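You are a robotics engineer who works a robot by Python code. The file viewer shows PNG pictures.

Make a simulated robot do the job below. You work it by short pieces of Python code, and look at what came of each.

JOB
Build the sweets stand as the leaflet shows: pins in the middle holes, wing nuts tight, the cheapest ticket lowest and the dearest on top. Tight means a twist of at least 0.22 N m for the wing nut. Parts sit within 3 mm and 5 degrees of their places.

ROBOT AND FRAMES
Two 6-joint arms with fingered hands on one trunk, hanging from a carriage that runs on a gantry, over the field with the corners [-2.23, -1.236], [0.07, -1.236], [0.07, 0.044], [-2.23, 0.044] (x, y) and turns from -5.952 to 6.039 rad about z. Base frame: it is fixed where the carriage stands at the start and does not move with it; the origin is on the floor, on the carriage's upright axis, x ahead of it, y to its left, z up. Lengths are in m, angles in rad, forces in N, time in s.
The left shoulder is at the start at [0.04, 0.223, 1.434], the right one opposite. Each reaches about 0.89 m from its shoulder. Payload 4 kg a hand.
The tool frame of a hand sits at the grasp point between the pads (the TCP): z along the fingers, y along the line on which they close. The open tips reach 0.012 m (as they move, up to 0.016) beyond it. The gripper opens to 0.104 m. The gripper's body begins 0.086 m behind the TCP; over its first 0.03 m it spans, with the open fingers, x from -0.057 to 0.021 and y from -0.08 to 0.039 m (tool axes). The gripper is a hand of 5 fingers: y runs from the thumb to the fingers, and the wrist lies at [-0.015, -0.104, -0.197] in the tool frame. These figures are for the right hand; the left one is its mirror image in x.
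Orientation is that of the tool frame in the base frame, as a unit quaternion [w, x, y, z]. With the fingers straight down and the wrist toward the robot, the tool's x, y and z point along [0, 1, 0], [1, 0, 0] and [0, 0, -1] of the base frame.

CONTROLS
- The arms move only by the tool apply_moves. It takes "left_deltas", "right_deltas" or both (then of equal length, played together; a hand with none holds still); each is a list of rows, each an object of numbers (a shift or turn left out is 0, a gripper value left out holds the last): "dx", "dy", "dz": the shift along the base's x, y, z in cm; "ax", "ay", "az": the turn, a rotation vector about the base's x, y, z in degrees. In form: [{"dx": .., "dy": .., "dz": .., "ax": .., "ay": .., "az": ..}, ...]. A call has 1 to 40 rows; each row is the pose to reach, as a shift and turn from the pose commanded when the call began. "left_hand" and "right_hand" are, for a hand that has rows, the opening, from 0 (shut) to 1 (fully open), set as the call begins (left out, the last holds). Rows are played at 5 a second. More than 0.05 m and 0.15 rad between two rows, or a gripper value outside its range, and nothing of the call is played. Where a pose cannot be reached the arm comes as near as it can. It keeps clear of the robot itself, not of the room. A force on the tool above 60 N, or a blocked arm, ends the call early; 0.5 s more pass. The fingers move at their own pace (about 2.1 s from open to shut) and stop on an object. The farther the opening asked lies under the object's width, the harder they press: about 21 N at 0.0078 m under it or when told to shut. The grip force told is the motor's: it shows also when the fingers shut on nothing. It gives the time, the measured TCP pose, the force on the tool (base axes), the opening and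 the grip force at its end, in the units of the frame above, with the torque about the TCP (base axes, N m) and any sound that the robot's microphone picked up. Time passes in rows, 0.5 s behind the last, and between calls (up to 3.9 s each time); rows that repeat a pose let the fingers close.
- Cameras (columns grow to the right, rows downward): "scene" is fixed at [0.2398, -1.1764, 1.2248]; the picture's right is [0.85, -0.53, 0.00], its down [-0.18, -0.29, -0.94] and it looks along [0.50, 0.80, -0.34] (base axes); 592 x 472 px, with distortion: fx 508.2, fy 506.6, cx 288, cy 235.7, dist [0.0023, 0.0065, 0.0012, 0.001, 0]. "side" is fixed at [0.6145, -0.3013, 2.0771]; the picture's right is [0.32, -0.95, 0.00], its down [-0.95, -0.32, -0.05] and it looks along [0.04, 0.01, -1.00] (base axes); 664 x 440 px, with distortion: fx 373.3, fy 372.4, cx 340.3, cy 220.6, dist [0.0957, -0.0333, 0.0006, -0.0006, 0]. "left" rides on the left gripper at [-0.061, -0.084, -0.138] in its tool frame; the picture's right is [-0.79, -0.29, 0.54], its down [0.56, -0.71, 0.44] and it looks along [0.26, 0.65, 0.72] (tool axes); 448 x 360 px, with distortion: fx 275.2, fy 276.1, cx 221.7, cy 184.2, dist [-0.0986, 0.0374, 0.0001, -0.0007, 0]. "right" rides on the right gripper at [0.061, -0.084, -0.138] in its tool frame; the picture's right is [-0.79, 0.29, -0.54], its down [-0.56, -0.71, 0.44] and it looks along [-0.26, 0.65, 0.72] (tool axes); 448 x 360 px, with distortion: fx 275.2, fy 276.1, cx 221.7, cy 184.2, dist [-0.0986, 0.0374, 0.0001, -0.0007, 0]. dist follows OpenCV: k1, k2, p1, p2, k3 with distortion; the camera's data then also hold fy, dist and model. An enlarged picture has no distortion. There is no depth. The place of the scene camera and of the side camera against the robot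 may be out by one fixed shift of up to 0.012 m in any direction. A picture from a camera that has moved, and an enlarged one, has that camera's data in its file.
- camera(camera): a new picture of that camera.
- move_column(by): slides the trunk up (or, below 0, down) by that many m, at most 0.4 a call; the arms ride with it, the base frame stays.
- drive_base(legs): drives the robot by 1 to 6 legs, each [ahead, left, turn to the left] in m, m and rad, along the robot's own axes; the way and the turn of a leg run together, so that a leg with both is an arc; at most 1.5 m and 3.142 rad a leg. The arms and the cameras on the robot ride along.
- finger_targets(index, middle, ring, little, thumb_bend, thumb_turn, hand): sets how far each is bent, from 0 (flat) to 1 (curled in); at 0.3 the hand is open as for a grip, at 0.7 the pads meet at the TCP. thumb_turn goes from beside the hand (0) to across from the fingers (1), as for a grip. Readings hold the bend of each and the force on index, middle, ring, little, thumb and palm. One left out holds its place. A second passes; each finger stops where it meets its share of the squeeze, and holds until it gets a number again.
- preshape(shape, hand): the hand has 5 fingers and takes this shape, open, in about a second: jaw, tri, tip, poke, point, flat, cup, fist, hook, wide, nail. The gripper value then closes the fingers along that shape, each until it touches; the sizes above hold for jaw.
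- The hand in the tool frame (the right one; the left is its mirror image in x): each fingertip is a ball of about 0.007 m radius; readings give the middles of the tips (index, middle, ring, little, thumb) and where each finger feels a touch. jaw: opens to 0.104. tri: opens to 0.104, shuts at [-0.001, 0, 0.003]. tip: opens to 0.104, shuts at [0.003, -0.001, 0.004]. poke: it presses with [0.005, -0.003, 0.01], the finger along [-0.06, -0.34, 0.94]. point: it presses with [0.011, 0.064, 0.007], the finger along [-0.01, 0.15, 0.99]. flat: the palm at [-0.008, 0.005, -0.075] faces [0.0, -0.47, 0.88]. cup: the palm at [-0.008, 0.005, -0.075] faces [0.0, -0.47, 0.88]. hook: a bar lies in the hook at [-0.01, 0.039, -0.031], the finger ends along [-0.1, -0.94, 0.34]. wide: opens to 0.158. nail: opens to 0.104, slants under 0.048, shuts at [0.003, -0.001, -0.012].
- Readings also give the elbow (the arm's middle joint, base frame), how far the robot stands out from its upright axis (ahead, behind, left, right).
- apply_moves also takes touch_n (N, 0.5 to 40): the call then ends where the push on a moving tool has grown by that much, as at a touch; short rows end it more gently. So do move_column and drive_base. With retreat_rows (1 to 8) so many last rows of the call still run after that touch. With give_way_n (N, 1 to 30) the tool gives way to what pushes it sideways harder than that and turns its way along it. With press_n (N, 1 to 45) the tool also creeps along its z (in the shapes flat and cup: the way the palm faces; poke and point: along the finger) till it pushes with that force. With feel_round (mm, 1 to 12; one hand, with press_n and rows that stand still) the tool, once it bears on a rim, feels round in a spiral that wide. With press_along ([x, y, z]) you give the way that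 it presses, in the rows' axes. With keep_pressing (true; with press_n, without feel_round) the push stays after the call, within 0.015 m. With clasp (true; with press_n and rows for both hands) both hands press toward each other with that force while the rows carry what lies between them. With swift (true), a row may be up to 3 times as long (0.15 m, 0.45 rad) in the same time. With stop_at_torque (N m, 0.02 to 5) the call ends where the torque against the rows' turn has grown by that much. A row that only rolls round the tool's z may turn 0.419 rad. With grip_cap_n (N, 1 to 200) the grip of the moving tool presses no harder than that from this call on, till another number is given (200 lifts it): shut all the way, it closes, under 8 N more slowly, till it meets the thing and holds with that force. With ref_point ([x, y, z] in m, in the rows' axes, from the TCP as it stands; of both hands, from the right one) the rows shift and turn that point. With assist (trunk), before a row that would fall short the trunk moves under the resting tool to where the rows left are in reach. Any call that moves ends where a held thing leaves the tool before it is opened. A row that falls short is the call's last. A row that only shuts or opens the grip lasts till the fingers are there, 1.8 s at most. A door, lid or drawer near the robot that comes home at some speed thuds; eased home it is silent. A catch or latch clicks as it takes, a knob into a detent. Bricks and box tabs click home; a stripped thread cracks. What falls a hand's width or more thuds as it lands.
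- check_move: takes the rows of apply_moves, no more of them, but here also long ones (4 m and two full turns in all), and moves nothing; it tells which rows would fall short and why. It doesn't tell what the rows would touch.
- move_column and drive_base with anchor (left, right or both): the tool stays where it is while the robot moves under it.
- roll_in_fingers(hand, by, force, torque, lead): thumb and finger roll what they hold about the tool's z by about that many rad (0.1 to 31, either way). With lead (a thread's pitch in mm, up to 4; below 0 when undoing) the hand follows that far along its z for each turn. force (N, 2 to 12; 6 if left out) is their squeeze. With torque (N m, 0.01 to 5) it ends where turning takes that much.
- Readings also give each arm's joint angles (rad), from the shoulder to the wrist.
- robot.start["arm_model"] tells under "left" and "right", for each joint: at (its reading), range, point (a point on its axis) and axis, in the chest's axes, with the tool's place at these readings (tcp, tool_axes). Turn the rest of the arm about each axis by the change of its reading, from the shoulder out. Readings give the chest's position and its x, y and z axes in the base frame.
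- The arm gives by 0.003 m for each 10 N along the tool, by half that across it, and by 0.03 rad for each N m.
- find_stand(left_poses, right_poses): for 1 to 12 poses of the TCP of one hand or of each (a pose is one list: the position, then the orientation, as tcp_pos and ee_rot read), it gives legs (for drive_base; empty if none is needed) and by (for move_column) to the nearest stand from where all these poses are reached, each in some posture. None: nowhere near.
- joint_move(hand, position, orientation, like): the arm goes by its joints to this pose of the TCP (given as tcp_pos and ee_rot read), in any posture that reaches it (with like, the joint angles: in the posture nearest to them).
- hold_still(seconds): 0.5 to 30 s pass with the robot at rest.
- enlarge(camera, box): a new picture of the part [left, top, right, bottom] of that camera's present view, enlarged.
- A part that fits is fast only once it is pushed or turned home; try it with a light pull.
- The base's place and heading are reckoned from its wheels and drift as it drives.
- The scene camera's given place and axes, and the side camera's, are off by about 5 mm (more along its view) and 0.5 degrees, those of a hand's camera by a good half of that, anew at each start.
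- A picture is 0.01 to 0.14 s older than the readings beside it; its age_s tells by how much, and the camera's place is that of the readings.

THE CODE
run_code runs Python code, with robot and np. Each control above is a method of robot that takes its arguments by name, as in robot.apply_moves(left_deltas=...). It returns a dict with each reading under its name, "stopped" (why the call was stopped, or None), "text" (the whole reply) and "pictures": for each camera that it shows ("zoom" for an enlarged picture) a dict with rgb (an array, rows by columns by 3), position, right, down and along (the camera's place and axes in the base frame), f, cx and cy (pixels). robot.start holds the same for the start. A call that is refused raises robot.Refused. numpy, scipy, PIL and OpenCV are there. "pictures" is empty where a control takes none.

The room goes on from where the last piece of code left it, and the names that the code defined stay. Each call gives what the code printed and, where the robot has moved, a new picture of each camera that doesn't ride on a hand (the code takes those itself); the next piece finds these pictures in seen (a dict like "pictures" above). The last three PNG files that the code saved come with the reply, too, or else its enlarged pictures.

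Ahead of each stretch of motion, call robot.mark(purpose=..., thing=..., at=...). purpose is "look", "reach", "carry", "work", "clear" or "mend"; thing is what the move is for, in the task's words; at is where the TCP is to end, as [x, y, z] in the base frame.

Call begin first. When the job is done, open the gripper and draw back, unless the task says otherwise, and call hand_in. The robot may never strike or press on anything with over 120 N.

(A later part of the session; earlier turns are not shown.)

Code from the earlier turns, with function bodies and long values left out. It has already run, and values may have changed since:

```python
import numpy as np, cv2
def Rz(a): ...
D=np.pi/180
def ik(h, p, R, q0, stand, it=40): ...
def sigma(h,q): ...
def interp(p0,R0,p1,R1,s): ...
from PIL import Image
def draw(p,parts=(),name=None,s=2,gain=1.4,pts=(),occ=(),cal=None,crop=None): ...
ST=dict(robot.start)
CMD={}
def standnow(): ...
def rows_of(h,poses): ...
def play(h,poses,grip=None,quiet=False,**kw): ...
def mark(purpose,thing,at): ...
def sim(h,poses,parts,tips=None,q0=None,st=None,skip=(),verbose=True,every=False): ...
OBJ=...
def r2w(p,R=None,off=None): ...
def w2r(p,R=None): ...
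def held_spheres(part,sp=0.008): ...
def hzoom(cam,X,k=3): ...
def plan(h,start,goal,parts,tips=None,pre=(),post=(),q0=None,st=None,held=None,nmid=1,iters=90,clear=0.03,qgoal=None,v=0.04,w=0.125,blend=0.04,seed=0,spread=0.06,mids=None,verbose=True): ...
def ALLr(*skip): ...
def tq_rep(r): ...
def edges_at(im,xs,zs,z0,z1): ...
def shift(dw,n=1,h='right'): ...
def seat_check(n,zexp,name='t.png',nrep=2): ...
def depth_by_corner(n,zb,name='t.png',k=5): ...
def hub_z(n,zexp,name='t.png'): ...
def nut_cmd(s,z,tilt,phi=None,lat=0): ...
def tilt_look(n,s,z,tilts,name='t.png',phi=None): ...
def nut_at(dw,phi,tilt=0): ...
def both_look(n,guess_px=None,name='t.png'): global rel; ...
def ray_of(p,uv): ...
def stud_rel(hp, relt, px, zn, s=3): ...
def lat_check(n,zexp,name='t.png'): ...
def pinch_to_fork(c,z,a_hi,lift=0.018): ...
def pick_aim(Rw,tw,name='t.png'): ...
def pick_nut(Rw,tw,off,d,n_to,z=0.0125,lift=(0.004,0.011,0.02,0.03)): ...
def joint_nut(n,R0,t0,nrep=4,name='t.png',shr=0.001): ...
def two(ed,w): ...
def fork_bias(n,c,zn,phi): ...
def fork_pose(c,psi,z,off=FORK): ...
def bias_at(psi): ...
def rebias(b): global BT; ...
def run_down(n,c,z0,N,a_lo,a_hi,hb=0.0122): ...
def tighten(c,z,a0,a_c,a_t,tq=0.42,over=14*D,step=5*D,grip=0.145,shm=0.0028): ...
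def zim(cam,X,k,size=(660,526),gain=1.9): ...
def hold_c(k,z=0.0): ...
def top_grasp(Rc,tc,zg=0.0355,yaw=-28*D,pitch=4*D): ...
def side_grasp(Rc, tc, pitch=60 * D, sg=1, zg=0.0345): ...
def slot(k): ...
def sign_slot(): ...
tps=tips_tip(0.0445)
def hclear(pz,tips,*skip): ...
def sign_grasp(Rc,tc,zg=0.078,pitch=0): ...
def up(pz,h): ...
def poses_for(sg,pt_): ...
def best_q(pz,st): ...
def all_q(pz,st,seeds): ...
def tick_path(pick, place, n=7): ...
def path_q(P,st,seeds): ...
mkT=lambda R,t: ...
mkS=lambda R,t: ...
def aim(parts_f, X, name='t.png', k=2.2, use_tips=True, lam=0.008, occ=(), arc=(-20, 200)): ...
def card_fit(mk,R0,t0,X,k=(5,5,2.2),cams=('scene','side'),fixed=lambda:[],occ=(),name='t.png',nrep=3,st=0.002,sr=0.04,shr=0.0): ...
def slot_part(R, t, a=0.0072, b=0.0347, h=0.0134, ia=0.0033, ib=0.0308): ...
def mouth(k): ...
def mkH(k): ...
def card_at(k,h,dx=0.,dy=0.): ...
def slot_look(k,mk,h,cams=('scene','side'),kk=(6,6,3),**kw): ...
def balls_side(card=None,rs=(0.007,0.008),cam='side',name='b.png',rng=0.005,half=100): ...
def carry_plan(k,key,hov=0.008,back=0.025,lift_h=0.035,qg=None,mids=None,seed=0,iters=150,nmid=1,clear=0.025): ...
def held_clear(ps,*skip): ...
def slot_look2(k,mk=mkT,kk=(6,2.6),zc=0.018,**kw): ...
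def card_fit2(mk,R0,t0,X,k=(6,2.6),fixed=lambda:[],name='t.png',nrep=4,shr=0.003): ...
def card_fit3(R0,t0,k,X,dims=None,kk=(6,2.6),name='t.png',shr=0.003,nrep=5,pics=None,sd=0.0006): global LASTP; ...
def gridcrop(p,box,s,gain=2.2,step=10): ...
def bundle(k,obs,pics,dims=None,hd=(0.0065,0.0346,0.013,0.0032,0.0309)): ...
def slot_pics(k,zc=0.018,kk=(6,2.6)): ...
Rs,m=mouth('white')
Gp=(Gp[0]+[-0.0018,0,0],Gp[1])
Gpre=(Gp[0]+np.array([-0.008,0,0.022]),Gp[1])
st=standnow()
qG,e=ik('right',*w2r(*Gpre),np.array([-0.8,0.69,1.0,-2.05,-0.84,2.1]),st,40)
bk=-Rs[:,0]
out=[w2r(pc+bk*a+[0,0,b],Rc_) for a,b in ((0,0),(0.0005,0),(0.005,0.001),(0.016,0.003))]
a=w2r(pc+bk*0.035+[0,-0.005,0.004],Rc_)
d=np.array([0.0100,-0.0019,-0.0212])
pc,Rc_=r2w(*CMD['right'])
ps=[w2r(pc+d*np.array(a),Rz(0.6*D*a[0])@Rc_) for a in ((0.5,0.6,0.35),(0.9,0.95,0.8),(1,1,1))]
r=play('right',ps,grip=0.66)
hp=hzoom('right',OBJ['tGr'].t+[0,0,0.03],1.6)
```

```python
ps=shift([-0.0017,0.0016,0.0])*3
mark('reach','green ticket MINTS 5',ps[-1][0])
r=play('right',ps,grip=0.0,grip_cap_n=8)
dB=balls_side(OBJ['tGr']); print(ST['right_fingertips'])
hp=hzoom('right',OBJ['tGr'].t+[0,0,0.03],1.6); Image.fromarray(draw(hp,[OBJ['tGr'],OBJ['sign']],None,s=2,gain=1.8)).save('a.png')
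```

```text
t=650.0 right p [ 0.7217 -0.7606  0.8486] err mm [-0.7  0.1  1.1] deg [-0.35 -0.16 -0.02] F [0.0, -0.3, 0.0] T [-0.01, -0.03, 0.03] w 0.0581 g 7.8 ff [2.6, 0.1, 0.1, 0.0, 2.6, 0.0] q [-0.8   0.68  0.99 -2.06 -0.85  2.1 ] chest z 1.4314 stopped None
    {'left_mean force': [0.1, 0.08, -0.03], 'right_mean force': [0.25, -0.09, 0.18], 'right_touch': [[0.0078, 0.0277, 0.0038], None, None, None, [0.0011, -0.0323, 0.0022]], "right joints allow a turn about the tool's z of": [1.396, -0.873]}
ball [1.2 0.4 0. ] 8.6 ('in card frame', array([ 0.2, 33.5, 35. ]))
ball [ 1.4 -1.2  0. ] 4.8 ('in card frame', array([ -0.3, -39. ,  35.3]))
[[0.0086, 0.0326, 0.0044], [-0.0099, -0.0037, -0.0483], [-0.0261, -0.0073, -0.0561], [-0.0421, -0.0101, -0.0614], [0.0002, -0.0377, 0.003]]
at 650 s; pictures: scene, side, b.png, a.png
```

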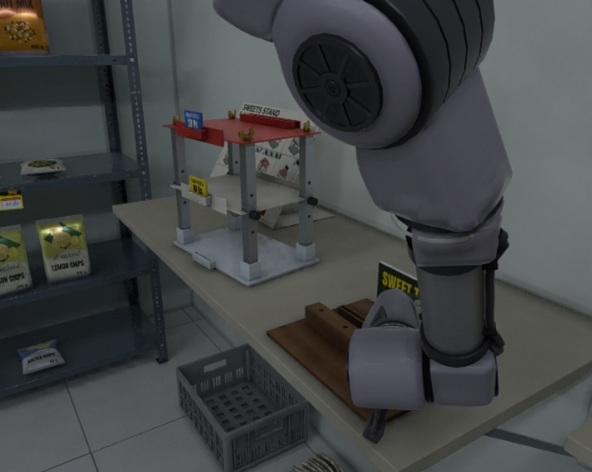

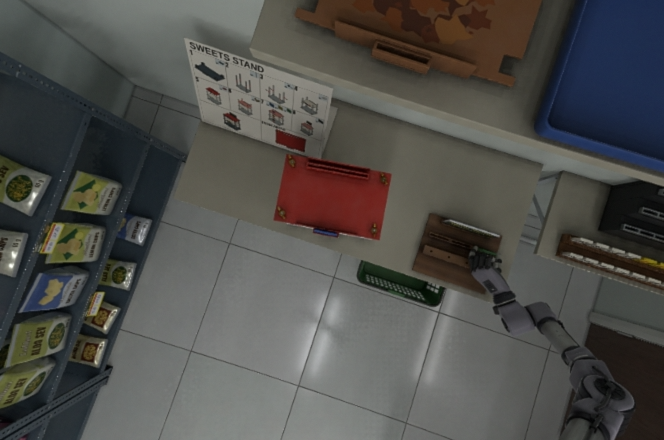

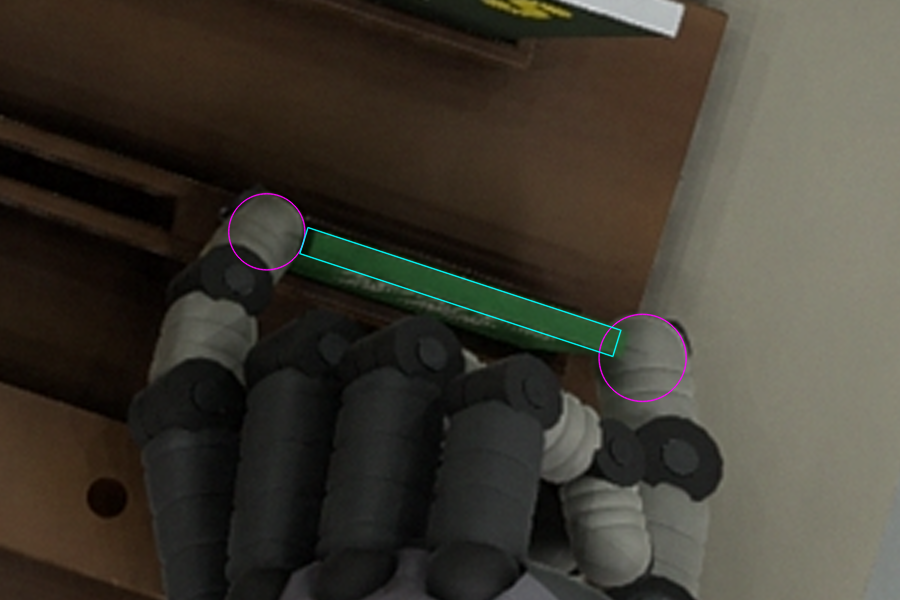

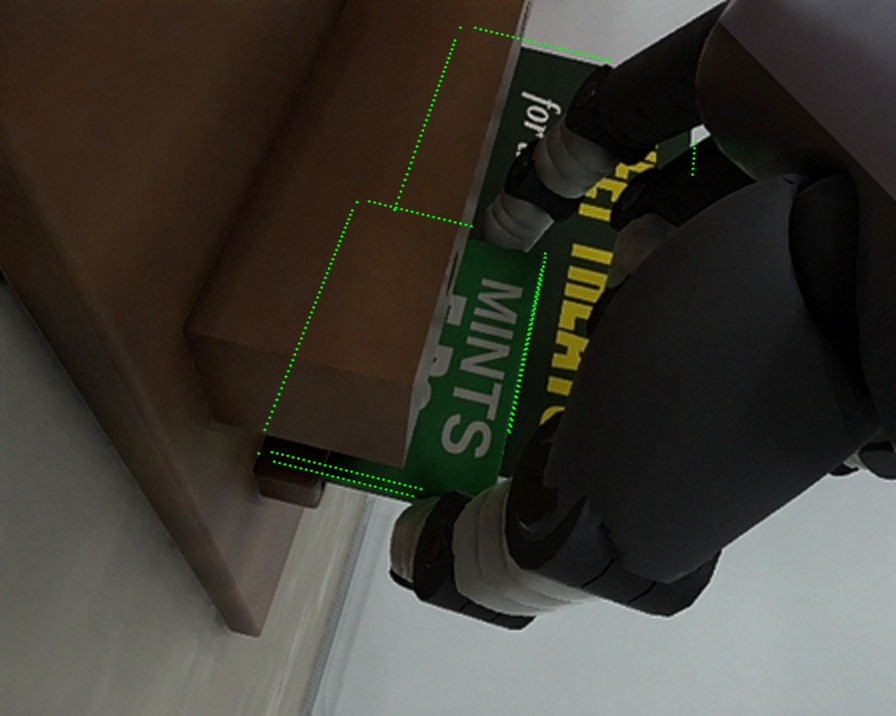

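```python
pc,Rc_=r2w(*CMD['right']); rel=(Rc_.T@OBJ['tGr'].R,Rc_.T@(OBJ['tGr'].t+[0,-0.0008,0]-pc)); OFFN=np.zeros(3)
held=held_spheres(mkT(*rel)); tpsY=ST['right_fingertips']
ps,q=carry_plan('base','tGr',hov=0.007,qg=np.array([0.23,0.19,0.69,-2.15,-0.45,1.34]),lift_h=0.04,clear=0.022)
print(np.array([p for p,R in ps]).round(3))
sim('right',ps,ALLr('tGr'),tpsY); sim('right',ps[-3:]+[card_at('base',-0.014)],ALLr('tGr'),tpsY,q0=q)
print(held_clear(ps,'tGr'))
print(robot.check_move(right_deltas=rows_of('right',ps+[card_at('base',-0.014)]))['text'][:300])
```

```text
plan cost 0.82 rows 16 qual 0.041 dq 0.22 tight 14 (0.007410086638487784, 'base', 'held') min 0.0058 q [ 0.18  0.18  0.82 -2.02 -0.41  1.18] mid [array([ 0.608, -0.465,  0.924])]
[[ 0.722 -0.761  0.85 ]
 [ 0.722 -0.761  0.856]
 [ 0.722 -0.761  0.867]
 [ 0.722 -0.761  0.887]
 [ 0.717 -0.747  0.889]
 [ 0.707 -0.72   0.893]
 [ 0.693 -0.685  0.897]
 [ 0.68  -0.65   0.901]
 [ 0.666 -0.615  0.906]
 [ 0.652 -0.58   0.91 ]
 [ 0.639 -0.545  0.914]
 [ 0.625 -0.51   0.919]
 [ 0.613 -0.475  0.921]
 [ 0.606 -0.438  0.916]
 [ 0.603 -0.402  0.906]
 [ 0.601 -0.366  0.895]
 [ 0.598 -0.33   0.884]
 [ 0.598 -0.293  0.874]
 [ 0.607 -0.267  0.868]
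 [ 0.616 -0.255  0.867]]
{'n': 20, 'err': np.float64(0.0001), 'margin': np.float64(0.2), 'sigma': np.float64(0.045), 'dq': np.float64(0.14), 'clear': (19, 0.0145, 'white', 'finger'), 'q': array([ 0.18,  0.18,  0.82, -2.02, -0.41,  1.18])}
{'n': 4, 'err': np.float64(0.0001), 'margin': np.float64(0.57), 'sigma': np.float64(0.045), 'dq': np.float64(0.18), 'clear': (3, 0.0128, 'base', 'tip'), 'q': array([ 0.22,  0.19,  0.69, -2.18, -0.44,  1.35])}
[-6, -4, 6, 26, 28, 28, 23, 24, 28, 32, 38, 58, 63, 51, 46, 43, 31, 19, 7, 6]
every row is in reach
right fingertips at the last pose, as now bent (base frame): [[0.615, -0.221, 0.84], [0.579, -0.265, 0.875], [0.579, -0.27, 0.893], [0.581, -0.275, 0.909], [0.623, -0.292, 0.84]]
at 650 s; pictures: scene, side
```

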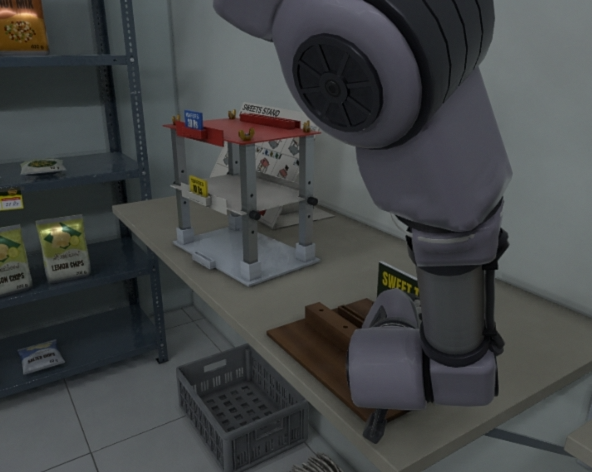

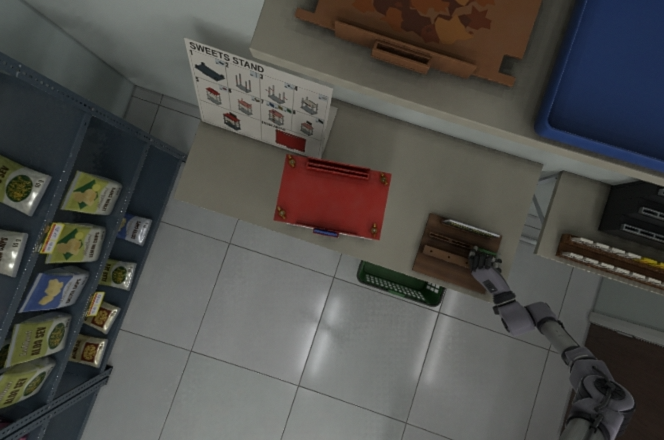

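```python
mark('carry','green ticket MINTS 5',card_at('base',-0.0128)[0])
r=play('right',ps)
ps_,hp=slot_pics('base'); print(ST['right_fingertips'])
```

```text
t=654.5 right p [ 0.6155 -0.2551  0.8646] err mm [-0.7  0.2 -2.2] deg [-0.06 -0.24 -0.01] F [-0.3, 0.0, 0.6] T [-0.02, 0.02, -0.02] w 0.0548 g 8.1 ff [7.1, 0.0, 0.1, 0.1, 7.1, 0.1] q [ 0.18  0.18  0.81 -2.04 -0.42  1.2 ] chest z 1.4314 stopped None
    {'right_touch': [[0.0084, 0.0286, 0.004], None, None, None, [0.0023, -0.0331, 0.0033]], "right joints allow a turn about the tool's z of": [0.698, 0.0]}
[[0.0086, 0.0326, 0.0044], [-0.0095, -0.0014, -0.0575], [-0.0269, -0.0037, -0.0666], [-0.0429, -0.0066, -0.0711], [0.0008, -0.0364, 0.0029]]
at 654 s; pictures: scene, side, a.png, b.png
```

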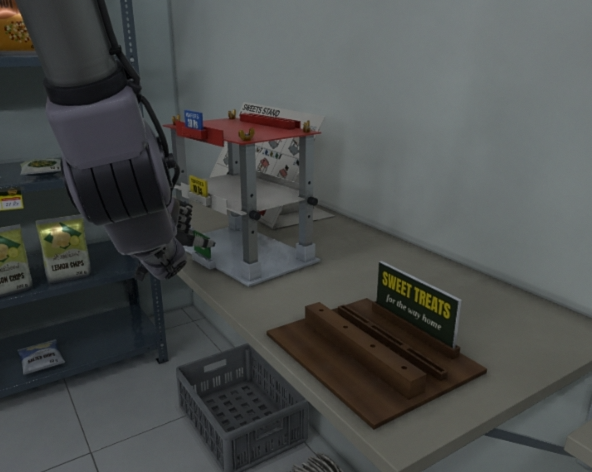

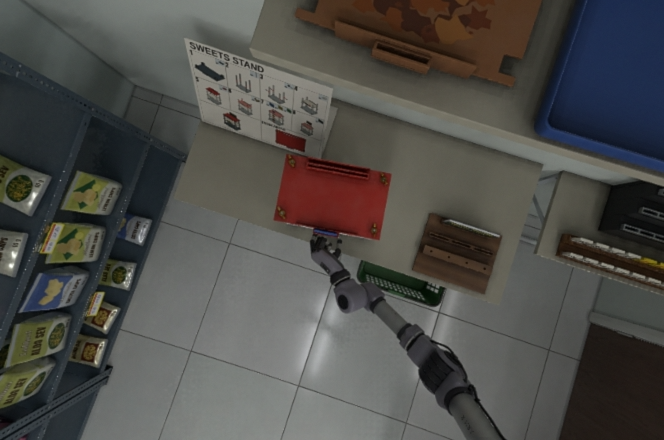

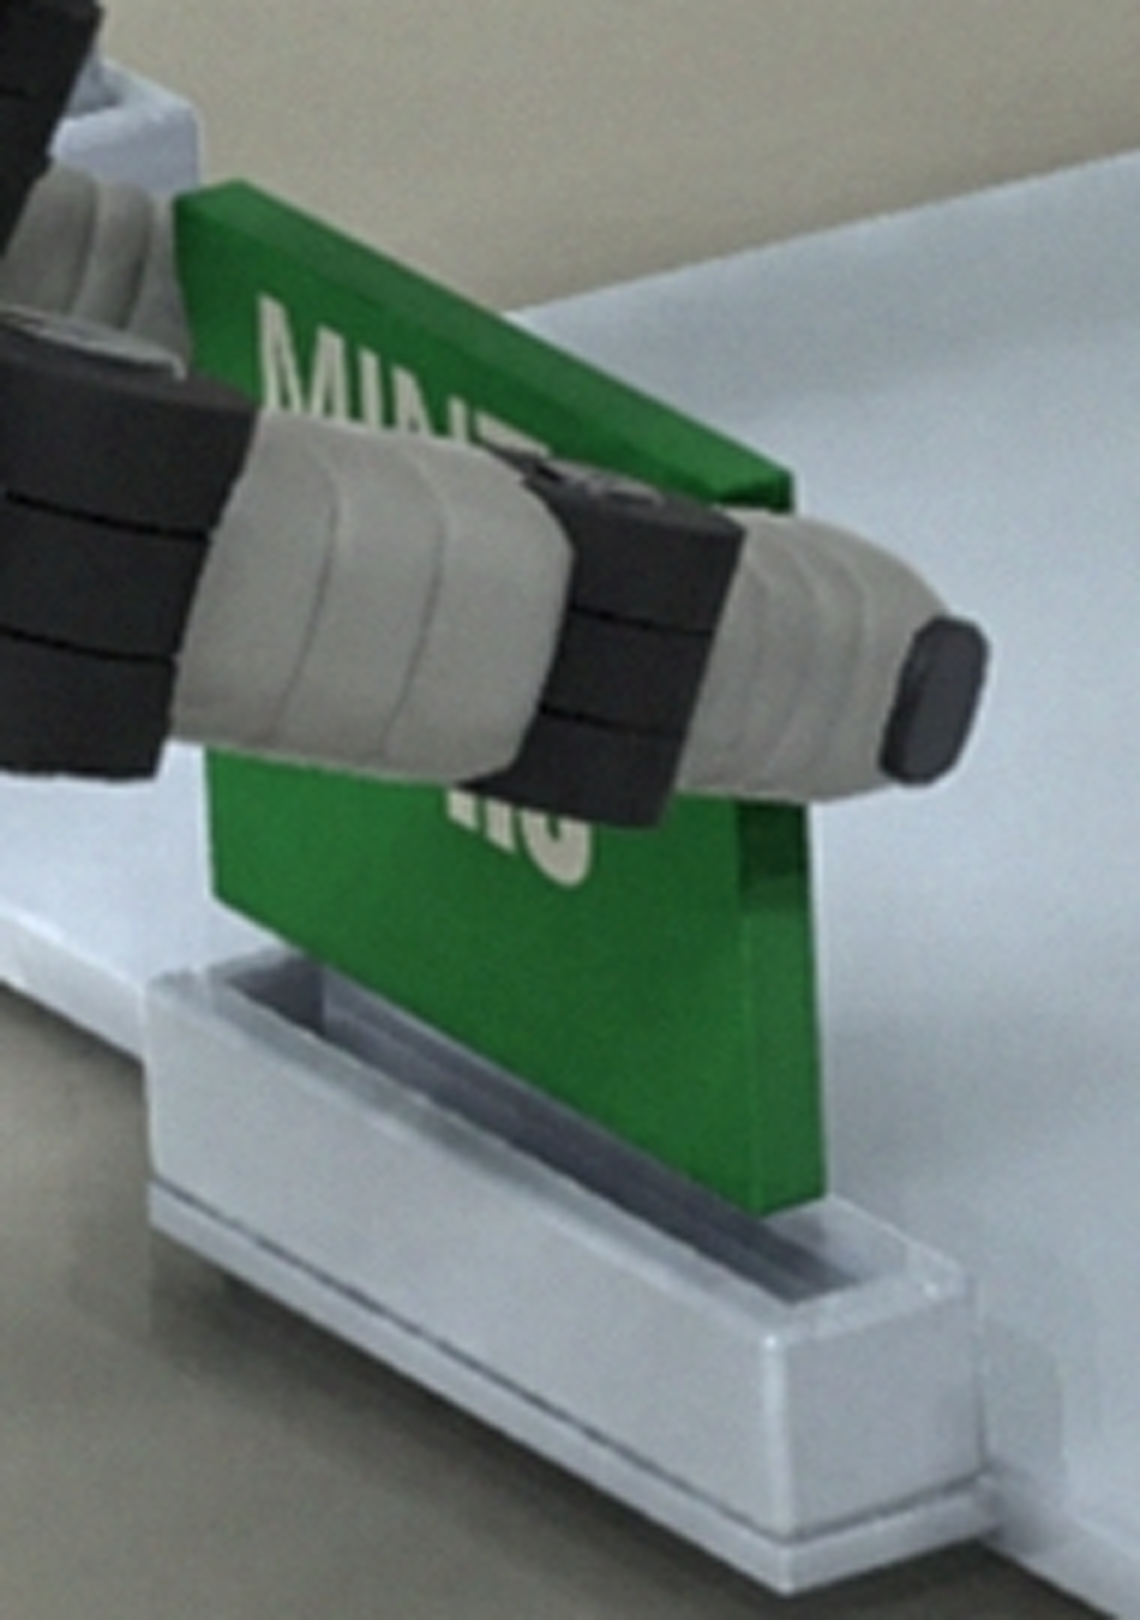

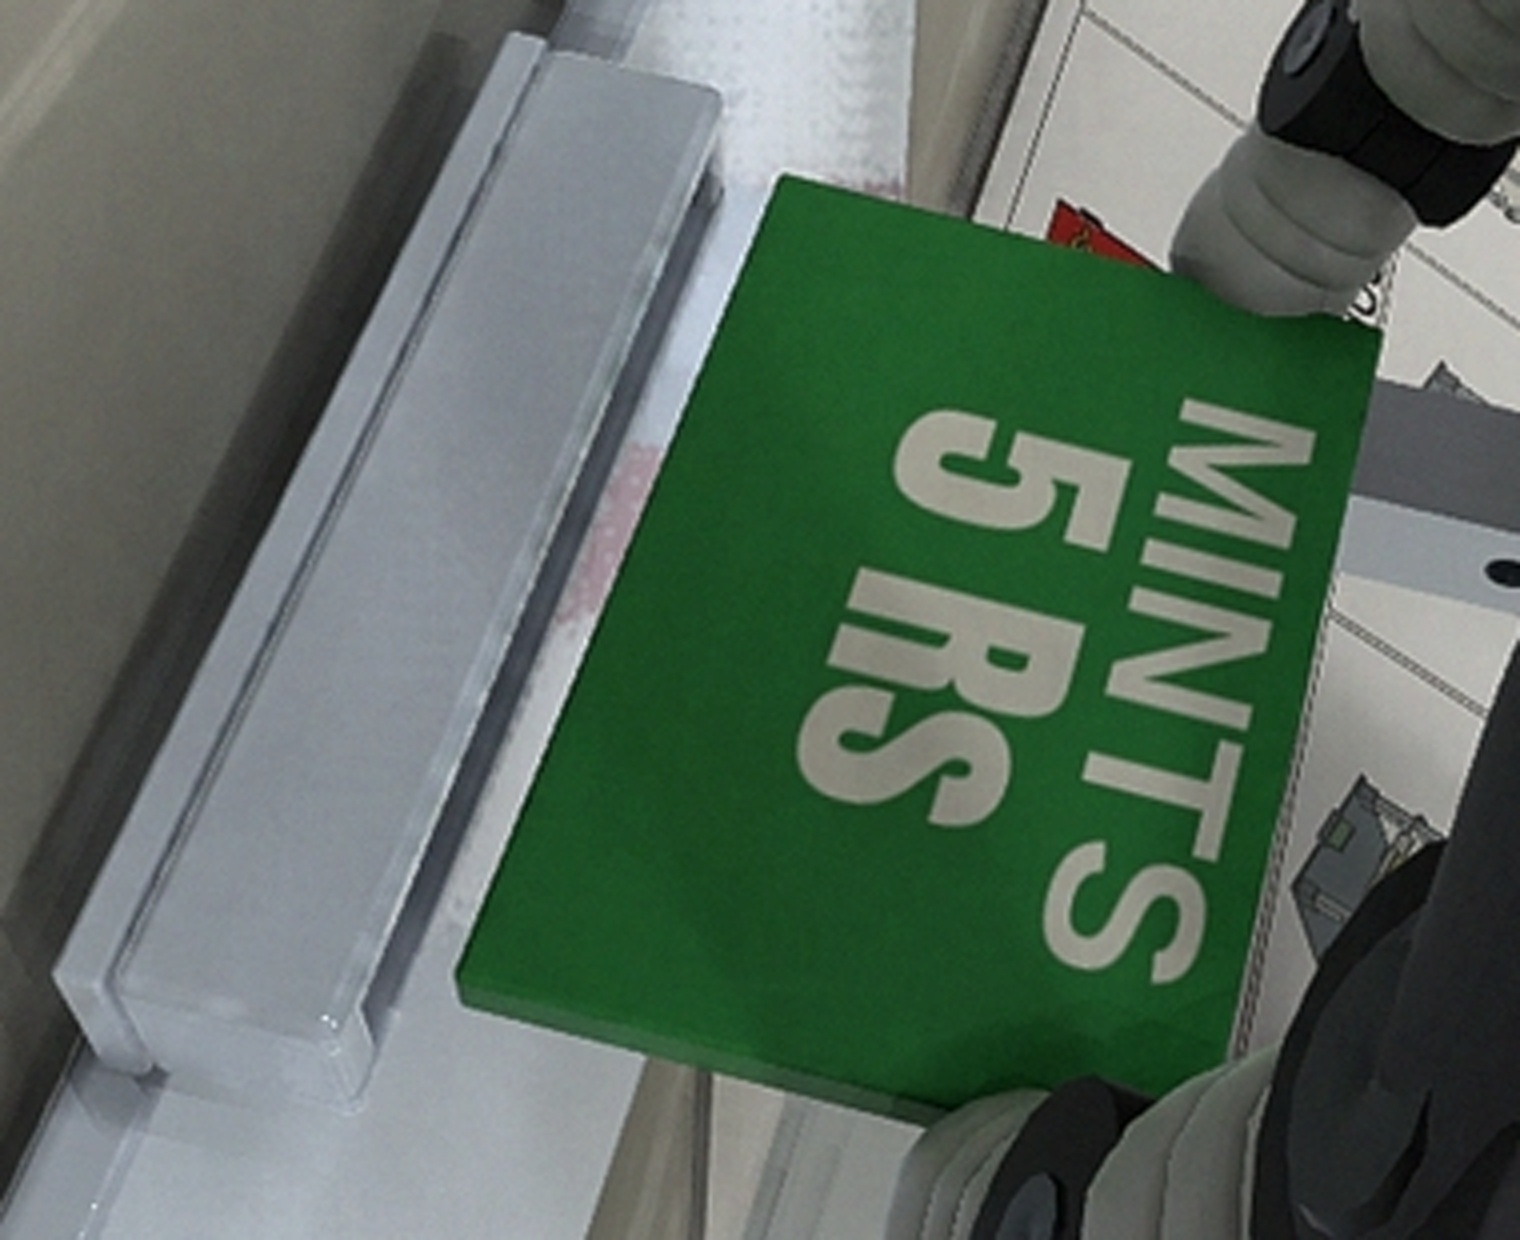

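```python
HB=dict(hFTL=(143,985),hFTR=(775,1337),hBTR=(968,1282),iFTL=(218,980),iFTR=(793,1305),iBTR=(875,1282),hFBL=(150,1180),hFBR=(787,1543),hBBR=(985,1478))
obs=[dict(tFBL=(213,894),tFBR=(757,1217),tBBR=(828,1194),tBTR=(793,471),tFTR=(720,493),tBTL=(242,178),tFTL=(172,199),**HB),
     dict(tFBL=(781,172),tFTL=(1384,332),tFBR=(453,975),tBBR=(463,1006),hFBL=(547,47),hFBR=(112,985),hBBR=(152,1076),hFTL=(719,89),hFTR=(335,1033),hBTR=(364,1111),iFTR=(362,1005),iBTL=(716,208))]
R3,t3=bundle('base',obs,[(ps_,(210,100),6),(hp,(20,20),4)],dims=(0.0299,0.0023,0.0438),hd=(0.0064,0.0346,0.0128,0.0031,0.0309))
```

```text
off mm [-0.95  1.13  5.04] +- [0.26 0.27 0.17] rot deg [ 0.99  0.2  -0.35] +- [0.18 0.23 0.31]
dims [29.78  2.34 43.65] holder [ 6.45 34.48 12.5   2.97 31.21] shift [-0.12  0.26 -0.  ] 0.2 cam [-1.5  0.1 -4.8  0.2  0.3  0.2]
res [ 0.2  1.  -0.1  0.3  0.1  1.   0.2  0.6  0.2 -0.3  0.1  0.  -0.4 -1.1 -1.4 -1.  -1.   0.3  0.2 -1.3  0.6  1.1  0.3 -0.4  3.1 -1.8  1.2 -0.3 -0.7
 -0.  -1.5  1.3  0.5  1.1 -0.  -0.9  1.2  0.2  0.2 -0.3  0.2  0.5 -0.4 -0.1  0.4 -3.7  0.5  0.2 -0.9  1.6 -1.1  1.   0.3 -0.5 -2.2 -1.2]
at 654 s; pictures: none, as the robot has not moved
```

```python
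pc,Rc_=r2w(*CMD['right']); rel=(Rc_.T@R3,Rc_.T@(t3-pc))
g=card_at('base',0.0018); g=(g[0],interp(*CMD['right'],*g,0.7)[1])
mark('carry','green ticket MINTS 5',card_at('base',-0.0128)[0])
r=play('right',[interp(*CMD['right'],*g,0.7),g],touch_n=3)
ps_,hp=slot_pics('base')
```

```text
t=655.2 right p [ 0.6162 -0.256   0.8646] err mm [-0.9 -0.4  1. ] deg [ 0.05 -0.06  0.21] F [0.0, 0.5, 0.1] T [0.01, -0.02, 0.01] w 0.0542 g 8.0 ff [6.8, 0.0, 0.1, 0.1, 6.9, 0.0] q [ 0.18  0.18  0.8  -2.05 -0.41  1.2 ] chest z 1.4314 stopped None
    {'right_touch': [[0.0082, 0.0278, 0.0036], None, None, None, [0.0001, -0.0304, 0.0032]], "right joints allow a turn about the tool's z of": [0.698, 0.0]}
at 655 s; pictures: scene, side, a.png, b.png
```

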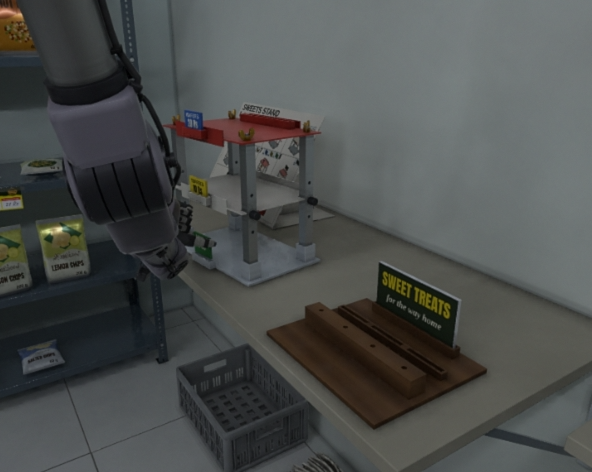

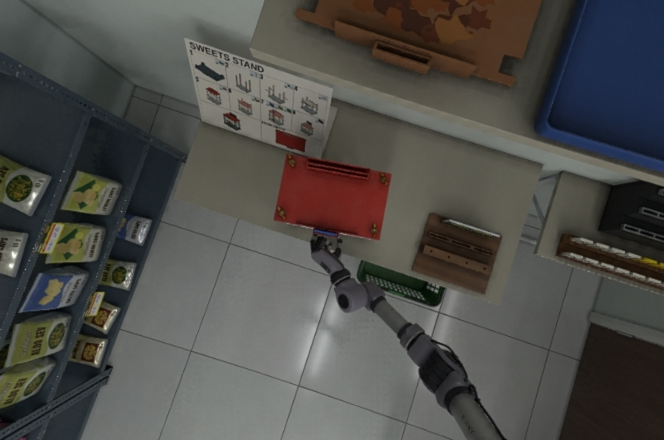

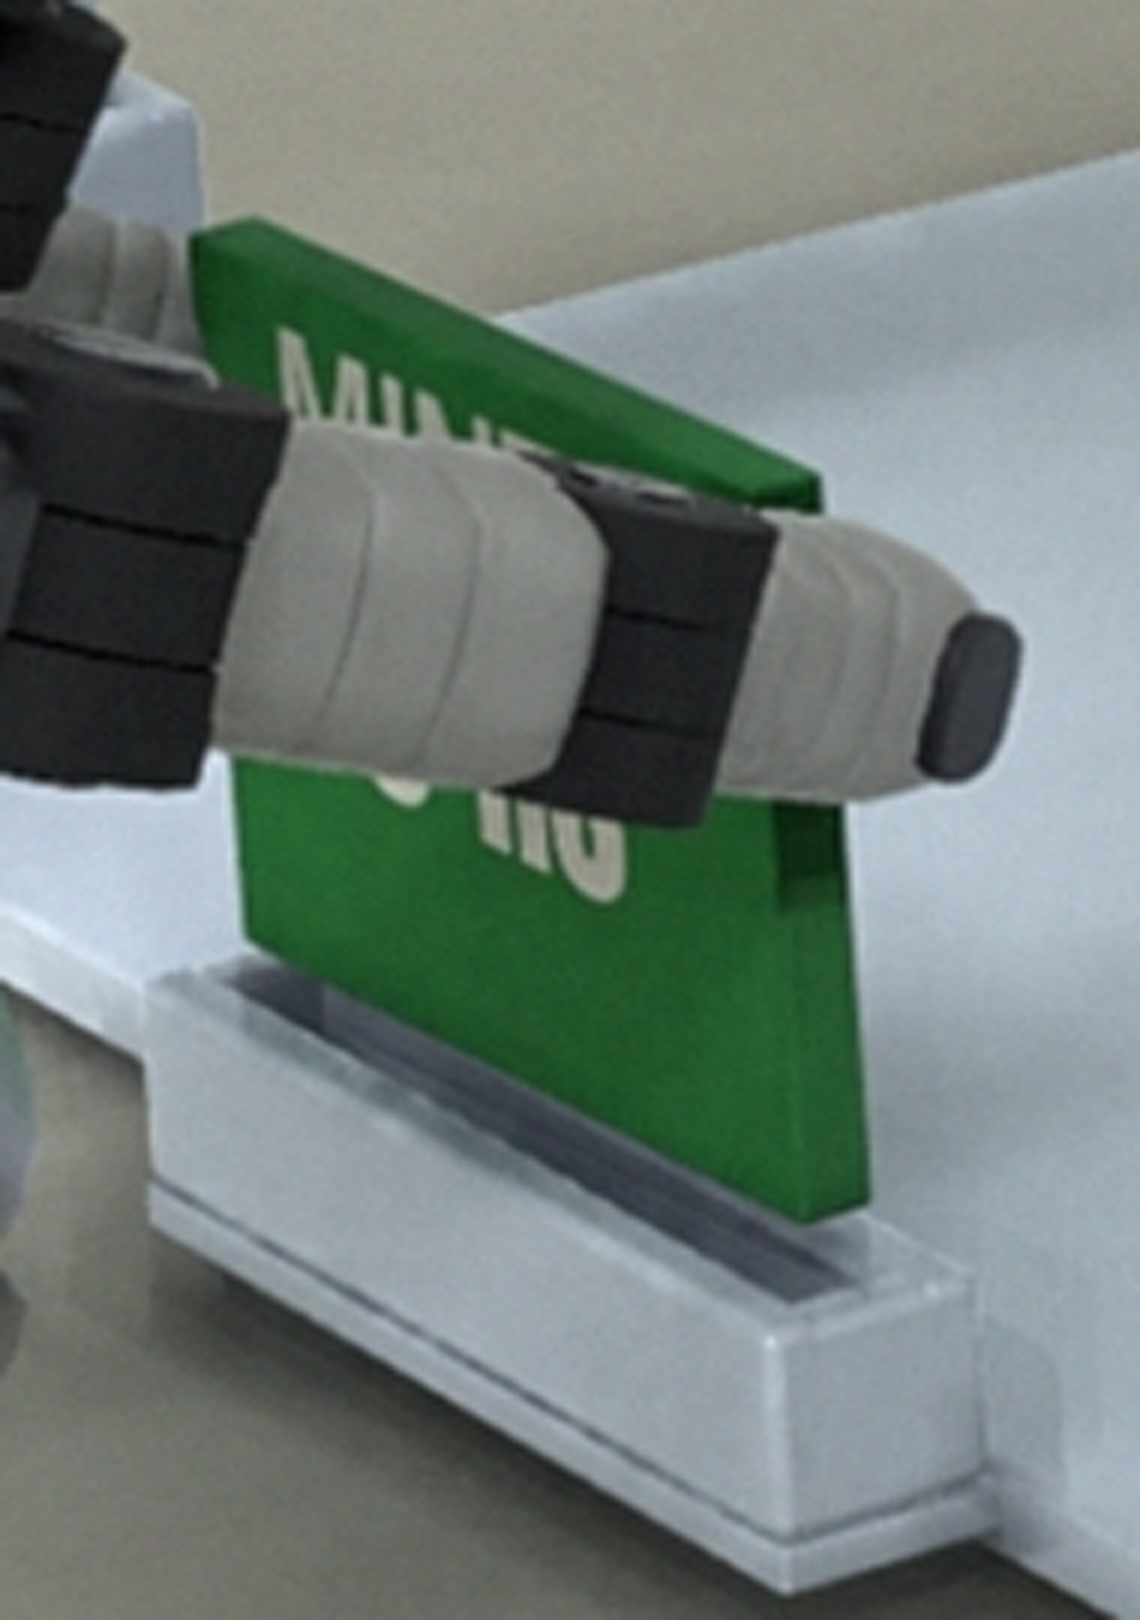

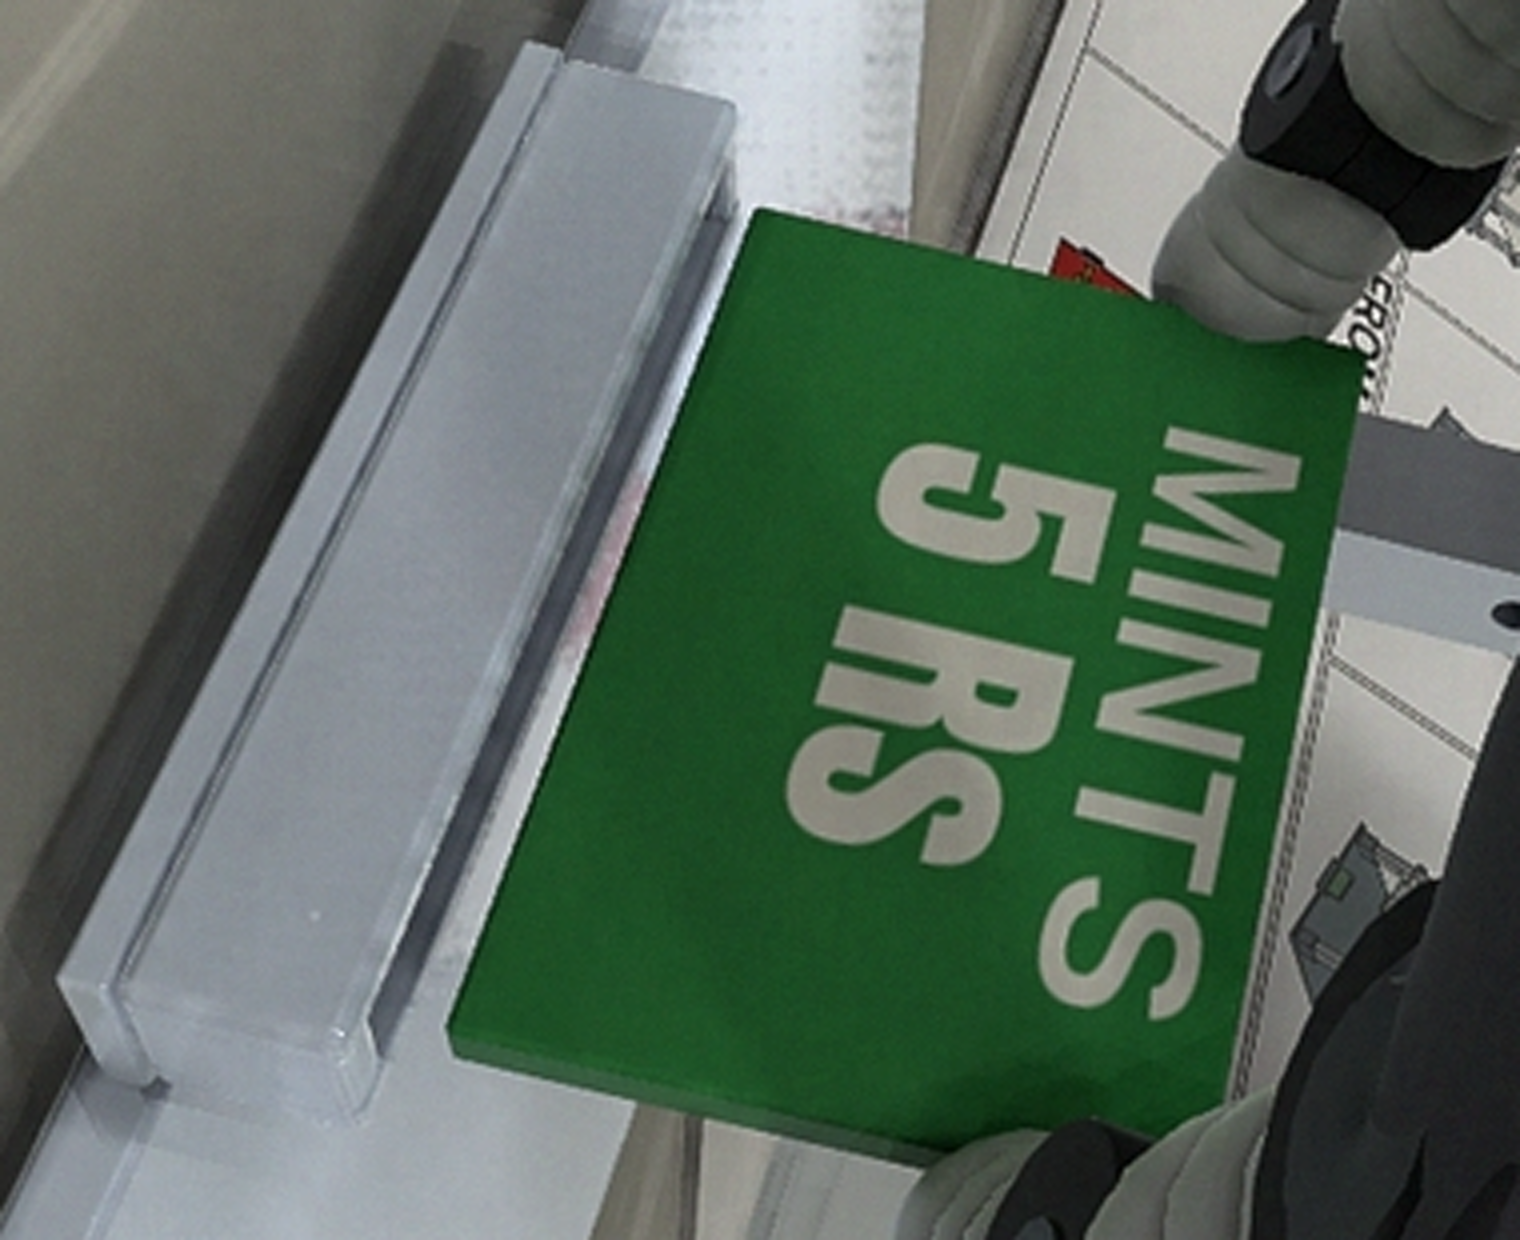

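```python
obs=[dict(tFBL=(246,939),tFBR=(800,1226),tBBR=(873,1203),tBTR=(821,474),tFTR=(748,497),tBTL=(258,215),tFTL=(190,236),**HB),
     dict(tFBL=(758,206),tFTL=(1365,353),tFBR=(444,1028),tBBR=(455,1059),hFBL=(565,56),hFBR=(118,992),hBBR=(158,1088),hFTL=(735,100),hFTR=(342,1042),hBTR=(367,1122),iFTR=(367,1015),iBTL=(730,222))]
R3,t3=bundle('base',obs,[(ps_,(210,100),6),(hp,(20,20),4)],dims=(0.0299,0.0023,0.0438),hd=(0.0064,0.0346,0.0128,0.0031,0.0309))
```

```text
off mm [ 0.37 -0.73  3.7 ] +- [0.25 0.27 0.16] rot deg [-0.95 -0.03  0.3 ] +- [0.16 0.23 0.31]
dims [29.87  2.36 43.58] holder [ 6.45 34.53 12.44  2.95 31.23] shift [-0.16  0.23 -0.01] 0.21 cam [-2.  -0.9 -5.9  0.2 -0.5 -0.8]
res [ 0.1  0.2  0.3  0.4 -0.1  0.8  0.1  0.6  0.1 -0.4  0.5  0.2 -0.6 -0.6 -1.7 -1.  -0.9  0.5  0.3 -1.1  0.5  1.2  0.3 -0.2  3.  -1.6  0.9 -0.6 -0.7
 -0.1 -1.4  1.2 -0.1  0.7  0.4 -0.7  1.2  0.2  0.1 -0.4 -0.1  0.8 -0.1 -0.3  0.1 -4.3  0.6  0.4 -1.2  1.7 -0.6  1.6  0.8 -0.5 -2.  -1.4]
at 655 s; pictures: none, as the robot has not moved
```

```python
pc,Rc_=r2w(*CMD['right']); rel=(Rc_.T@R3,Rc_.T@(t3-pc))
ps=[card_at('base',h) for h in (0.0025,0.001,-0.0004,-0.002,-0.0045,-0.008,-0.011,-0.013,-0.0142)]
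mark('carry','green ticket MINTS 5',card_at('base',-0.0128)[0])
r=play('right',ps,touch_n=2.5)
ps_,hp=slot_pics('base')
```

```text
t=657.4 right p [ 0.6177 -0.2562  0.8469] err mm [ 1.  -0.6  1.2] deg [-0.07 -0.16  0.07] F [-0.4, -0.8, 1.7] T [0.04, 0.04, 0.0] w 0.0544 g 8.3 ff [6.9, 0.1, 0.0, 0.1, 7.1, 0.0] q [ 0.22  0.19  0.7  -2.19 -0.44  1.36] chest z 1.4315 stopped None
    {'right_touch': [[0.0081, 0.0276, 0.0034], None, None, None, [0.0001, -0.031, 0.003]], "right joints allow a turn about the tool's z of": [0.349, -0.175]}
at 657 s; pictures: scene, side, a.png, b.png
```

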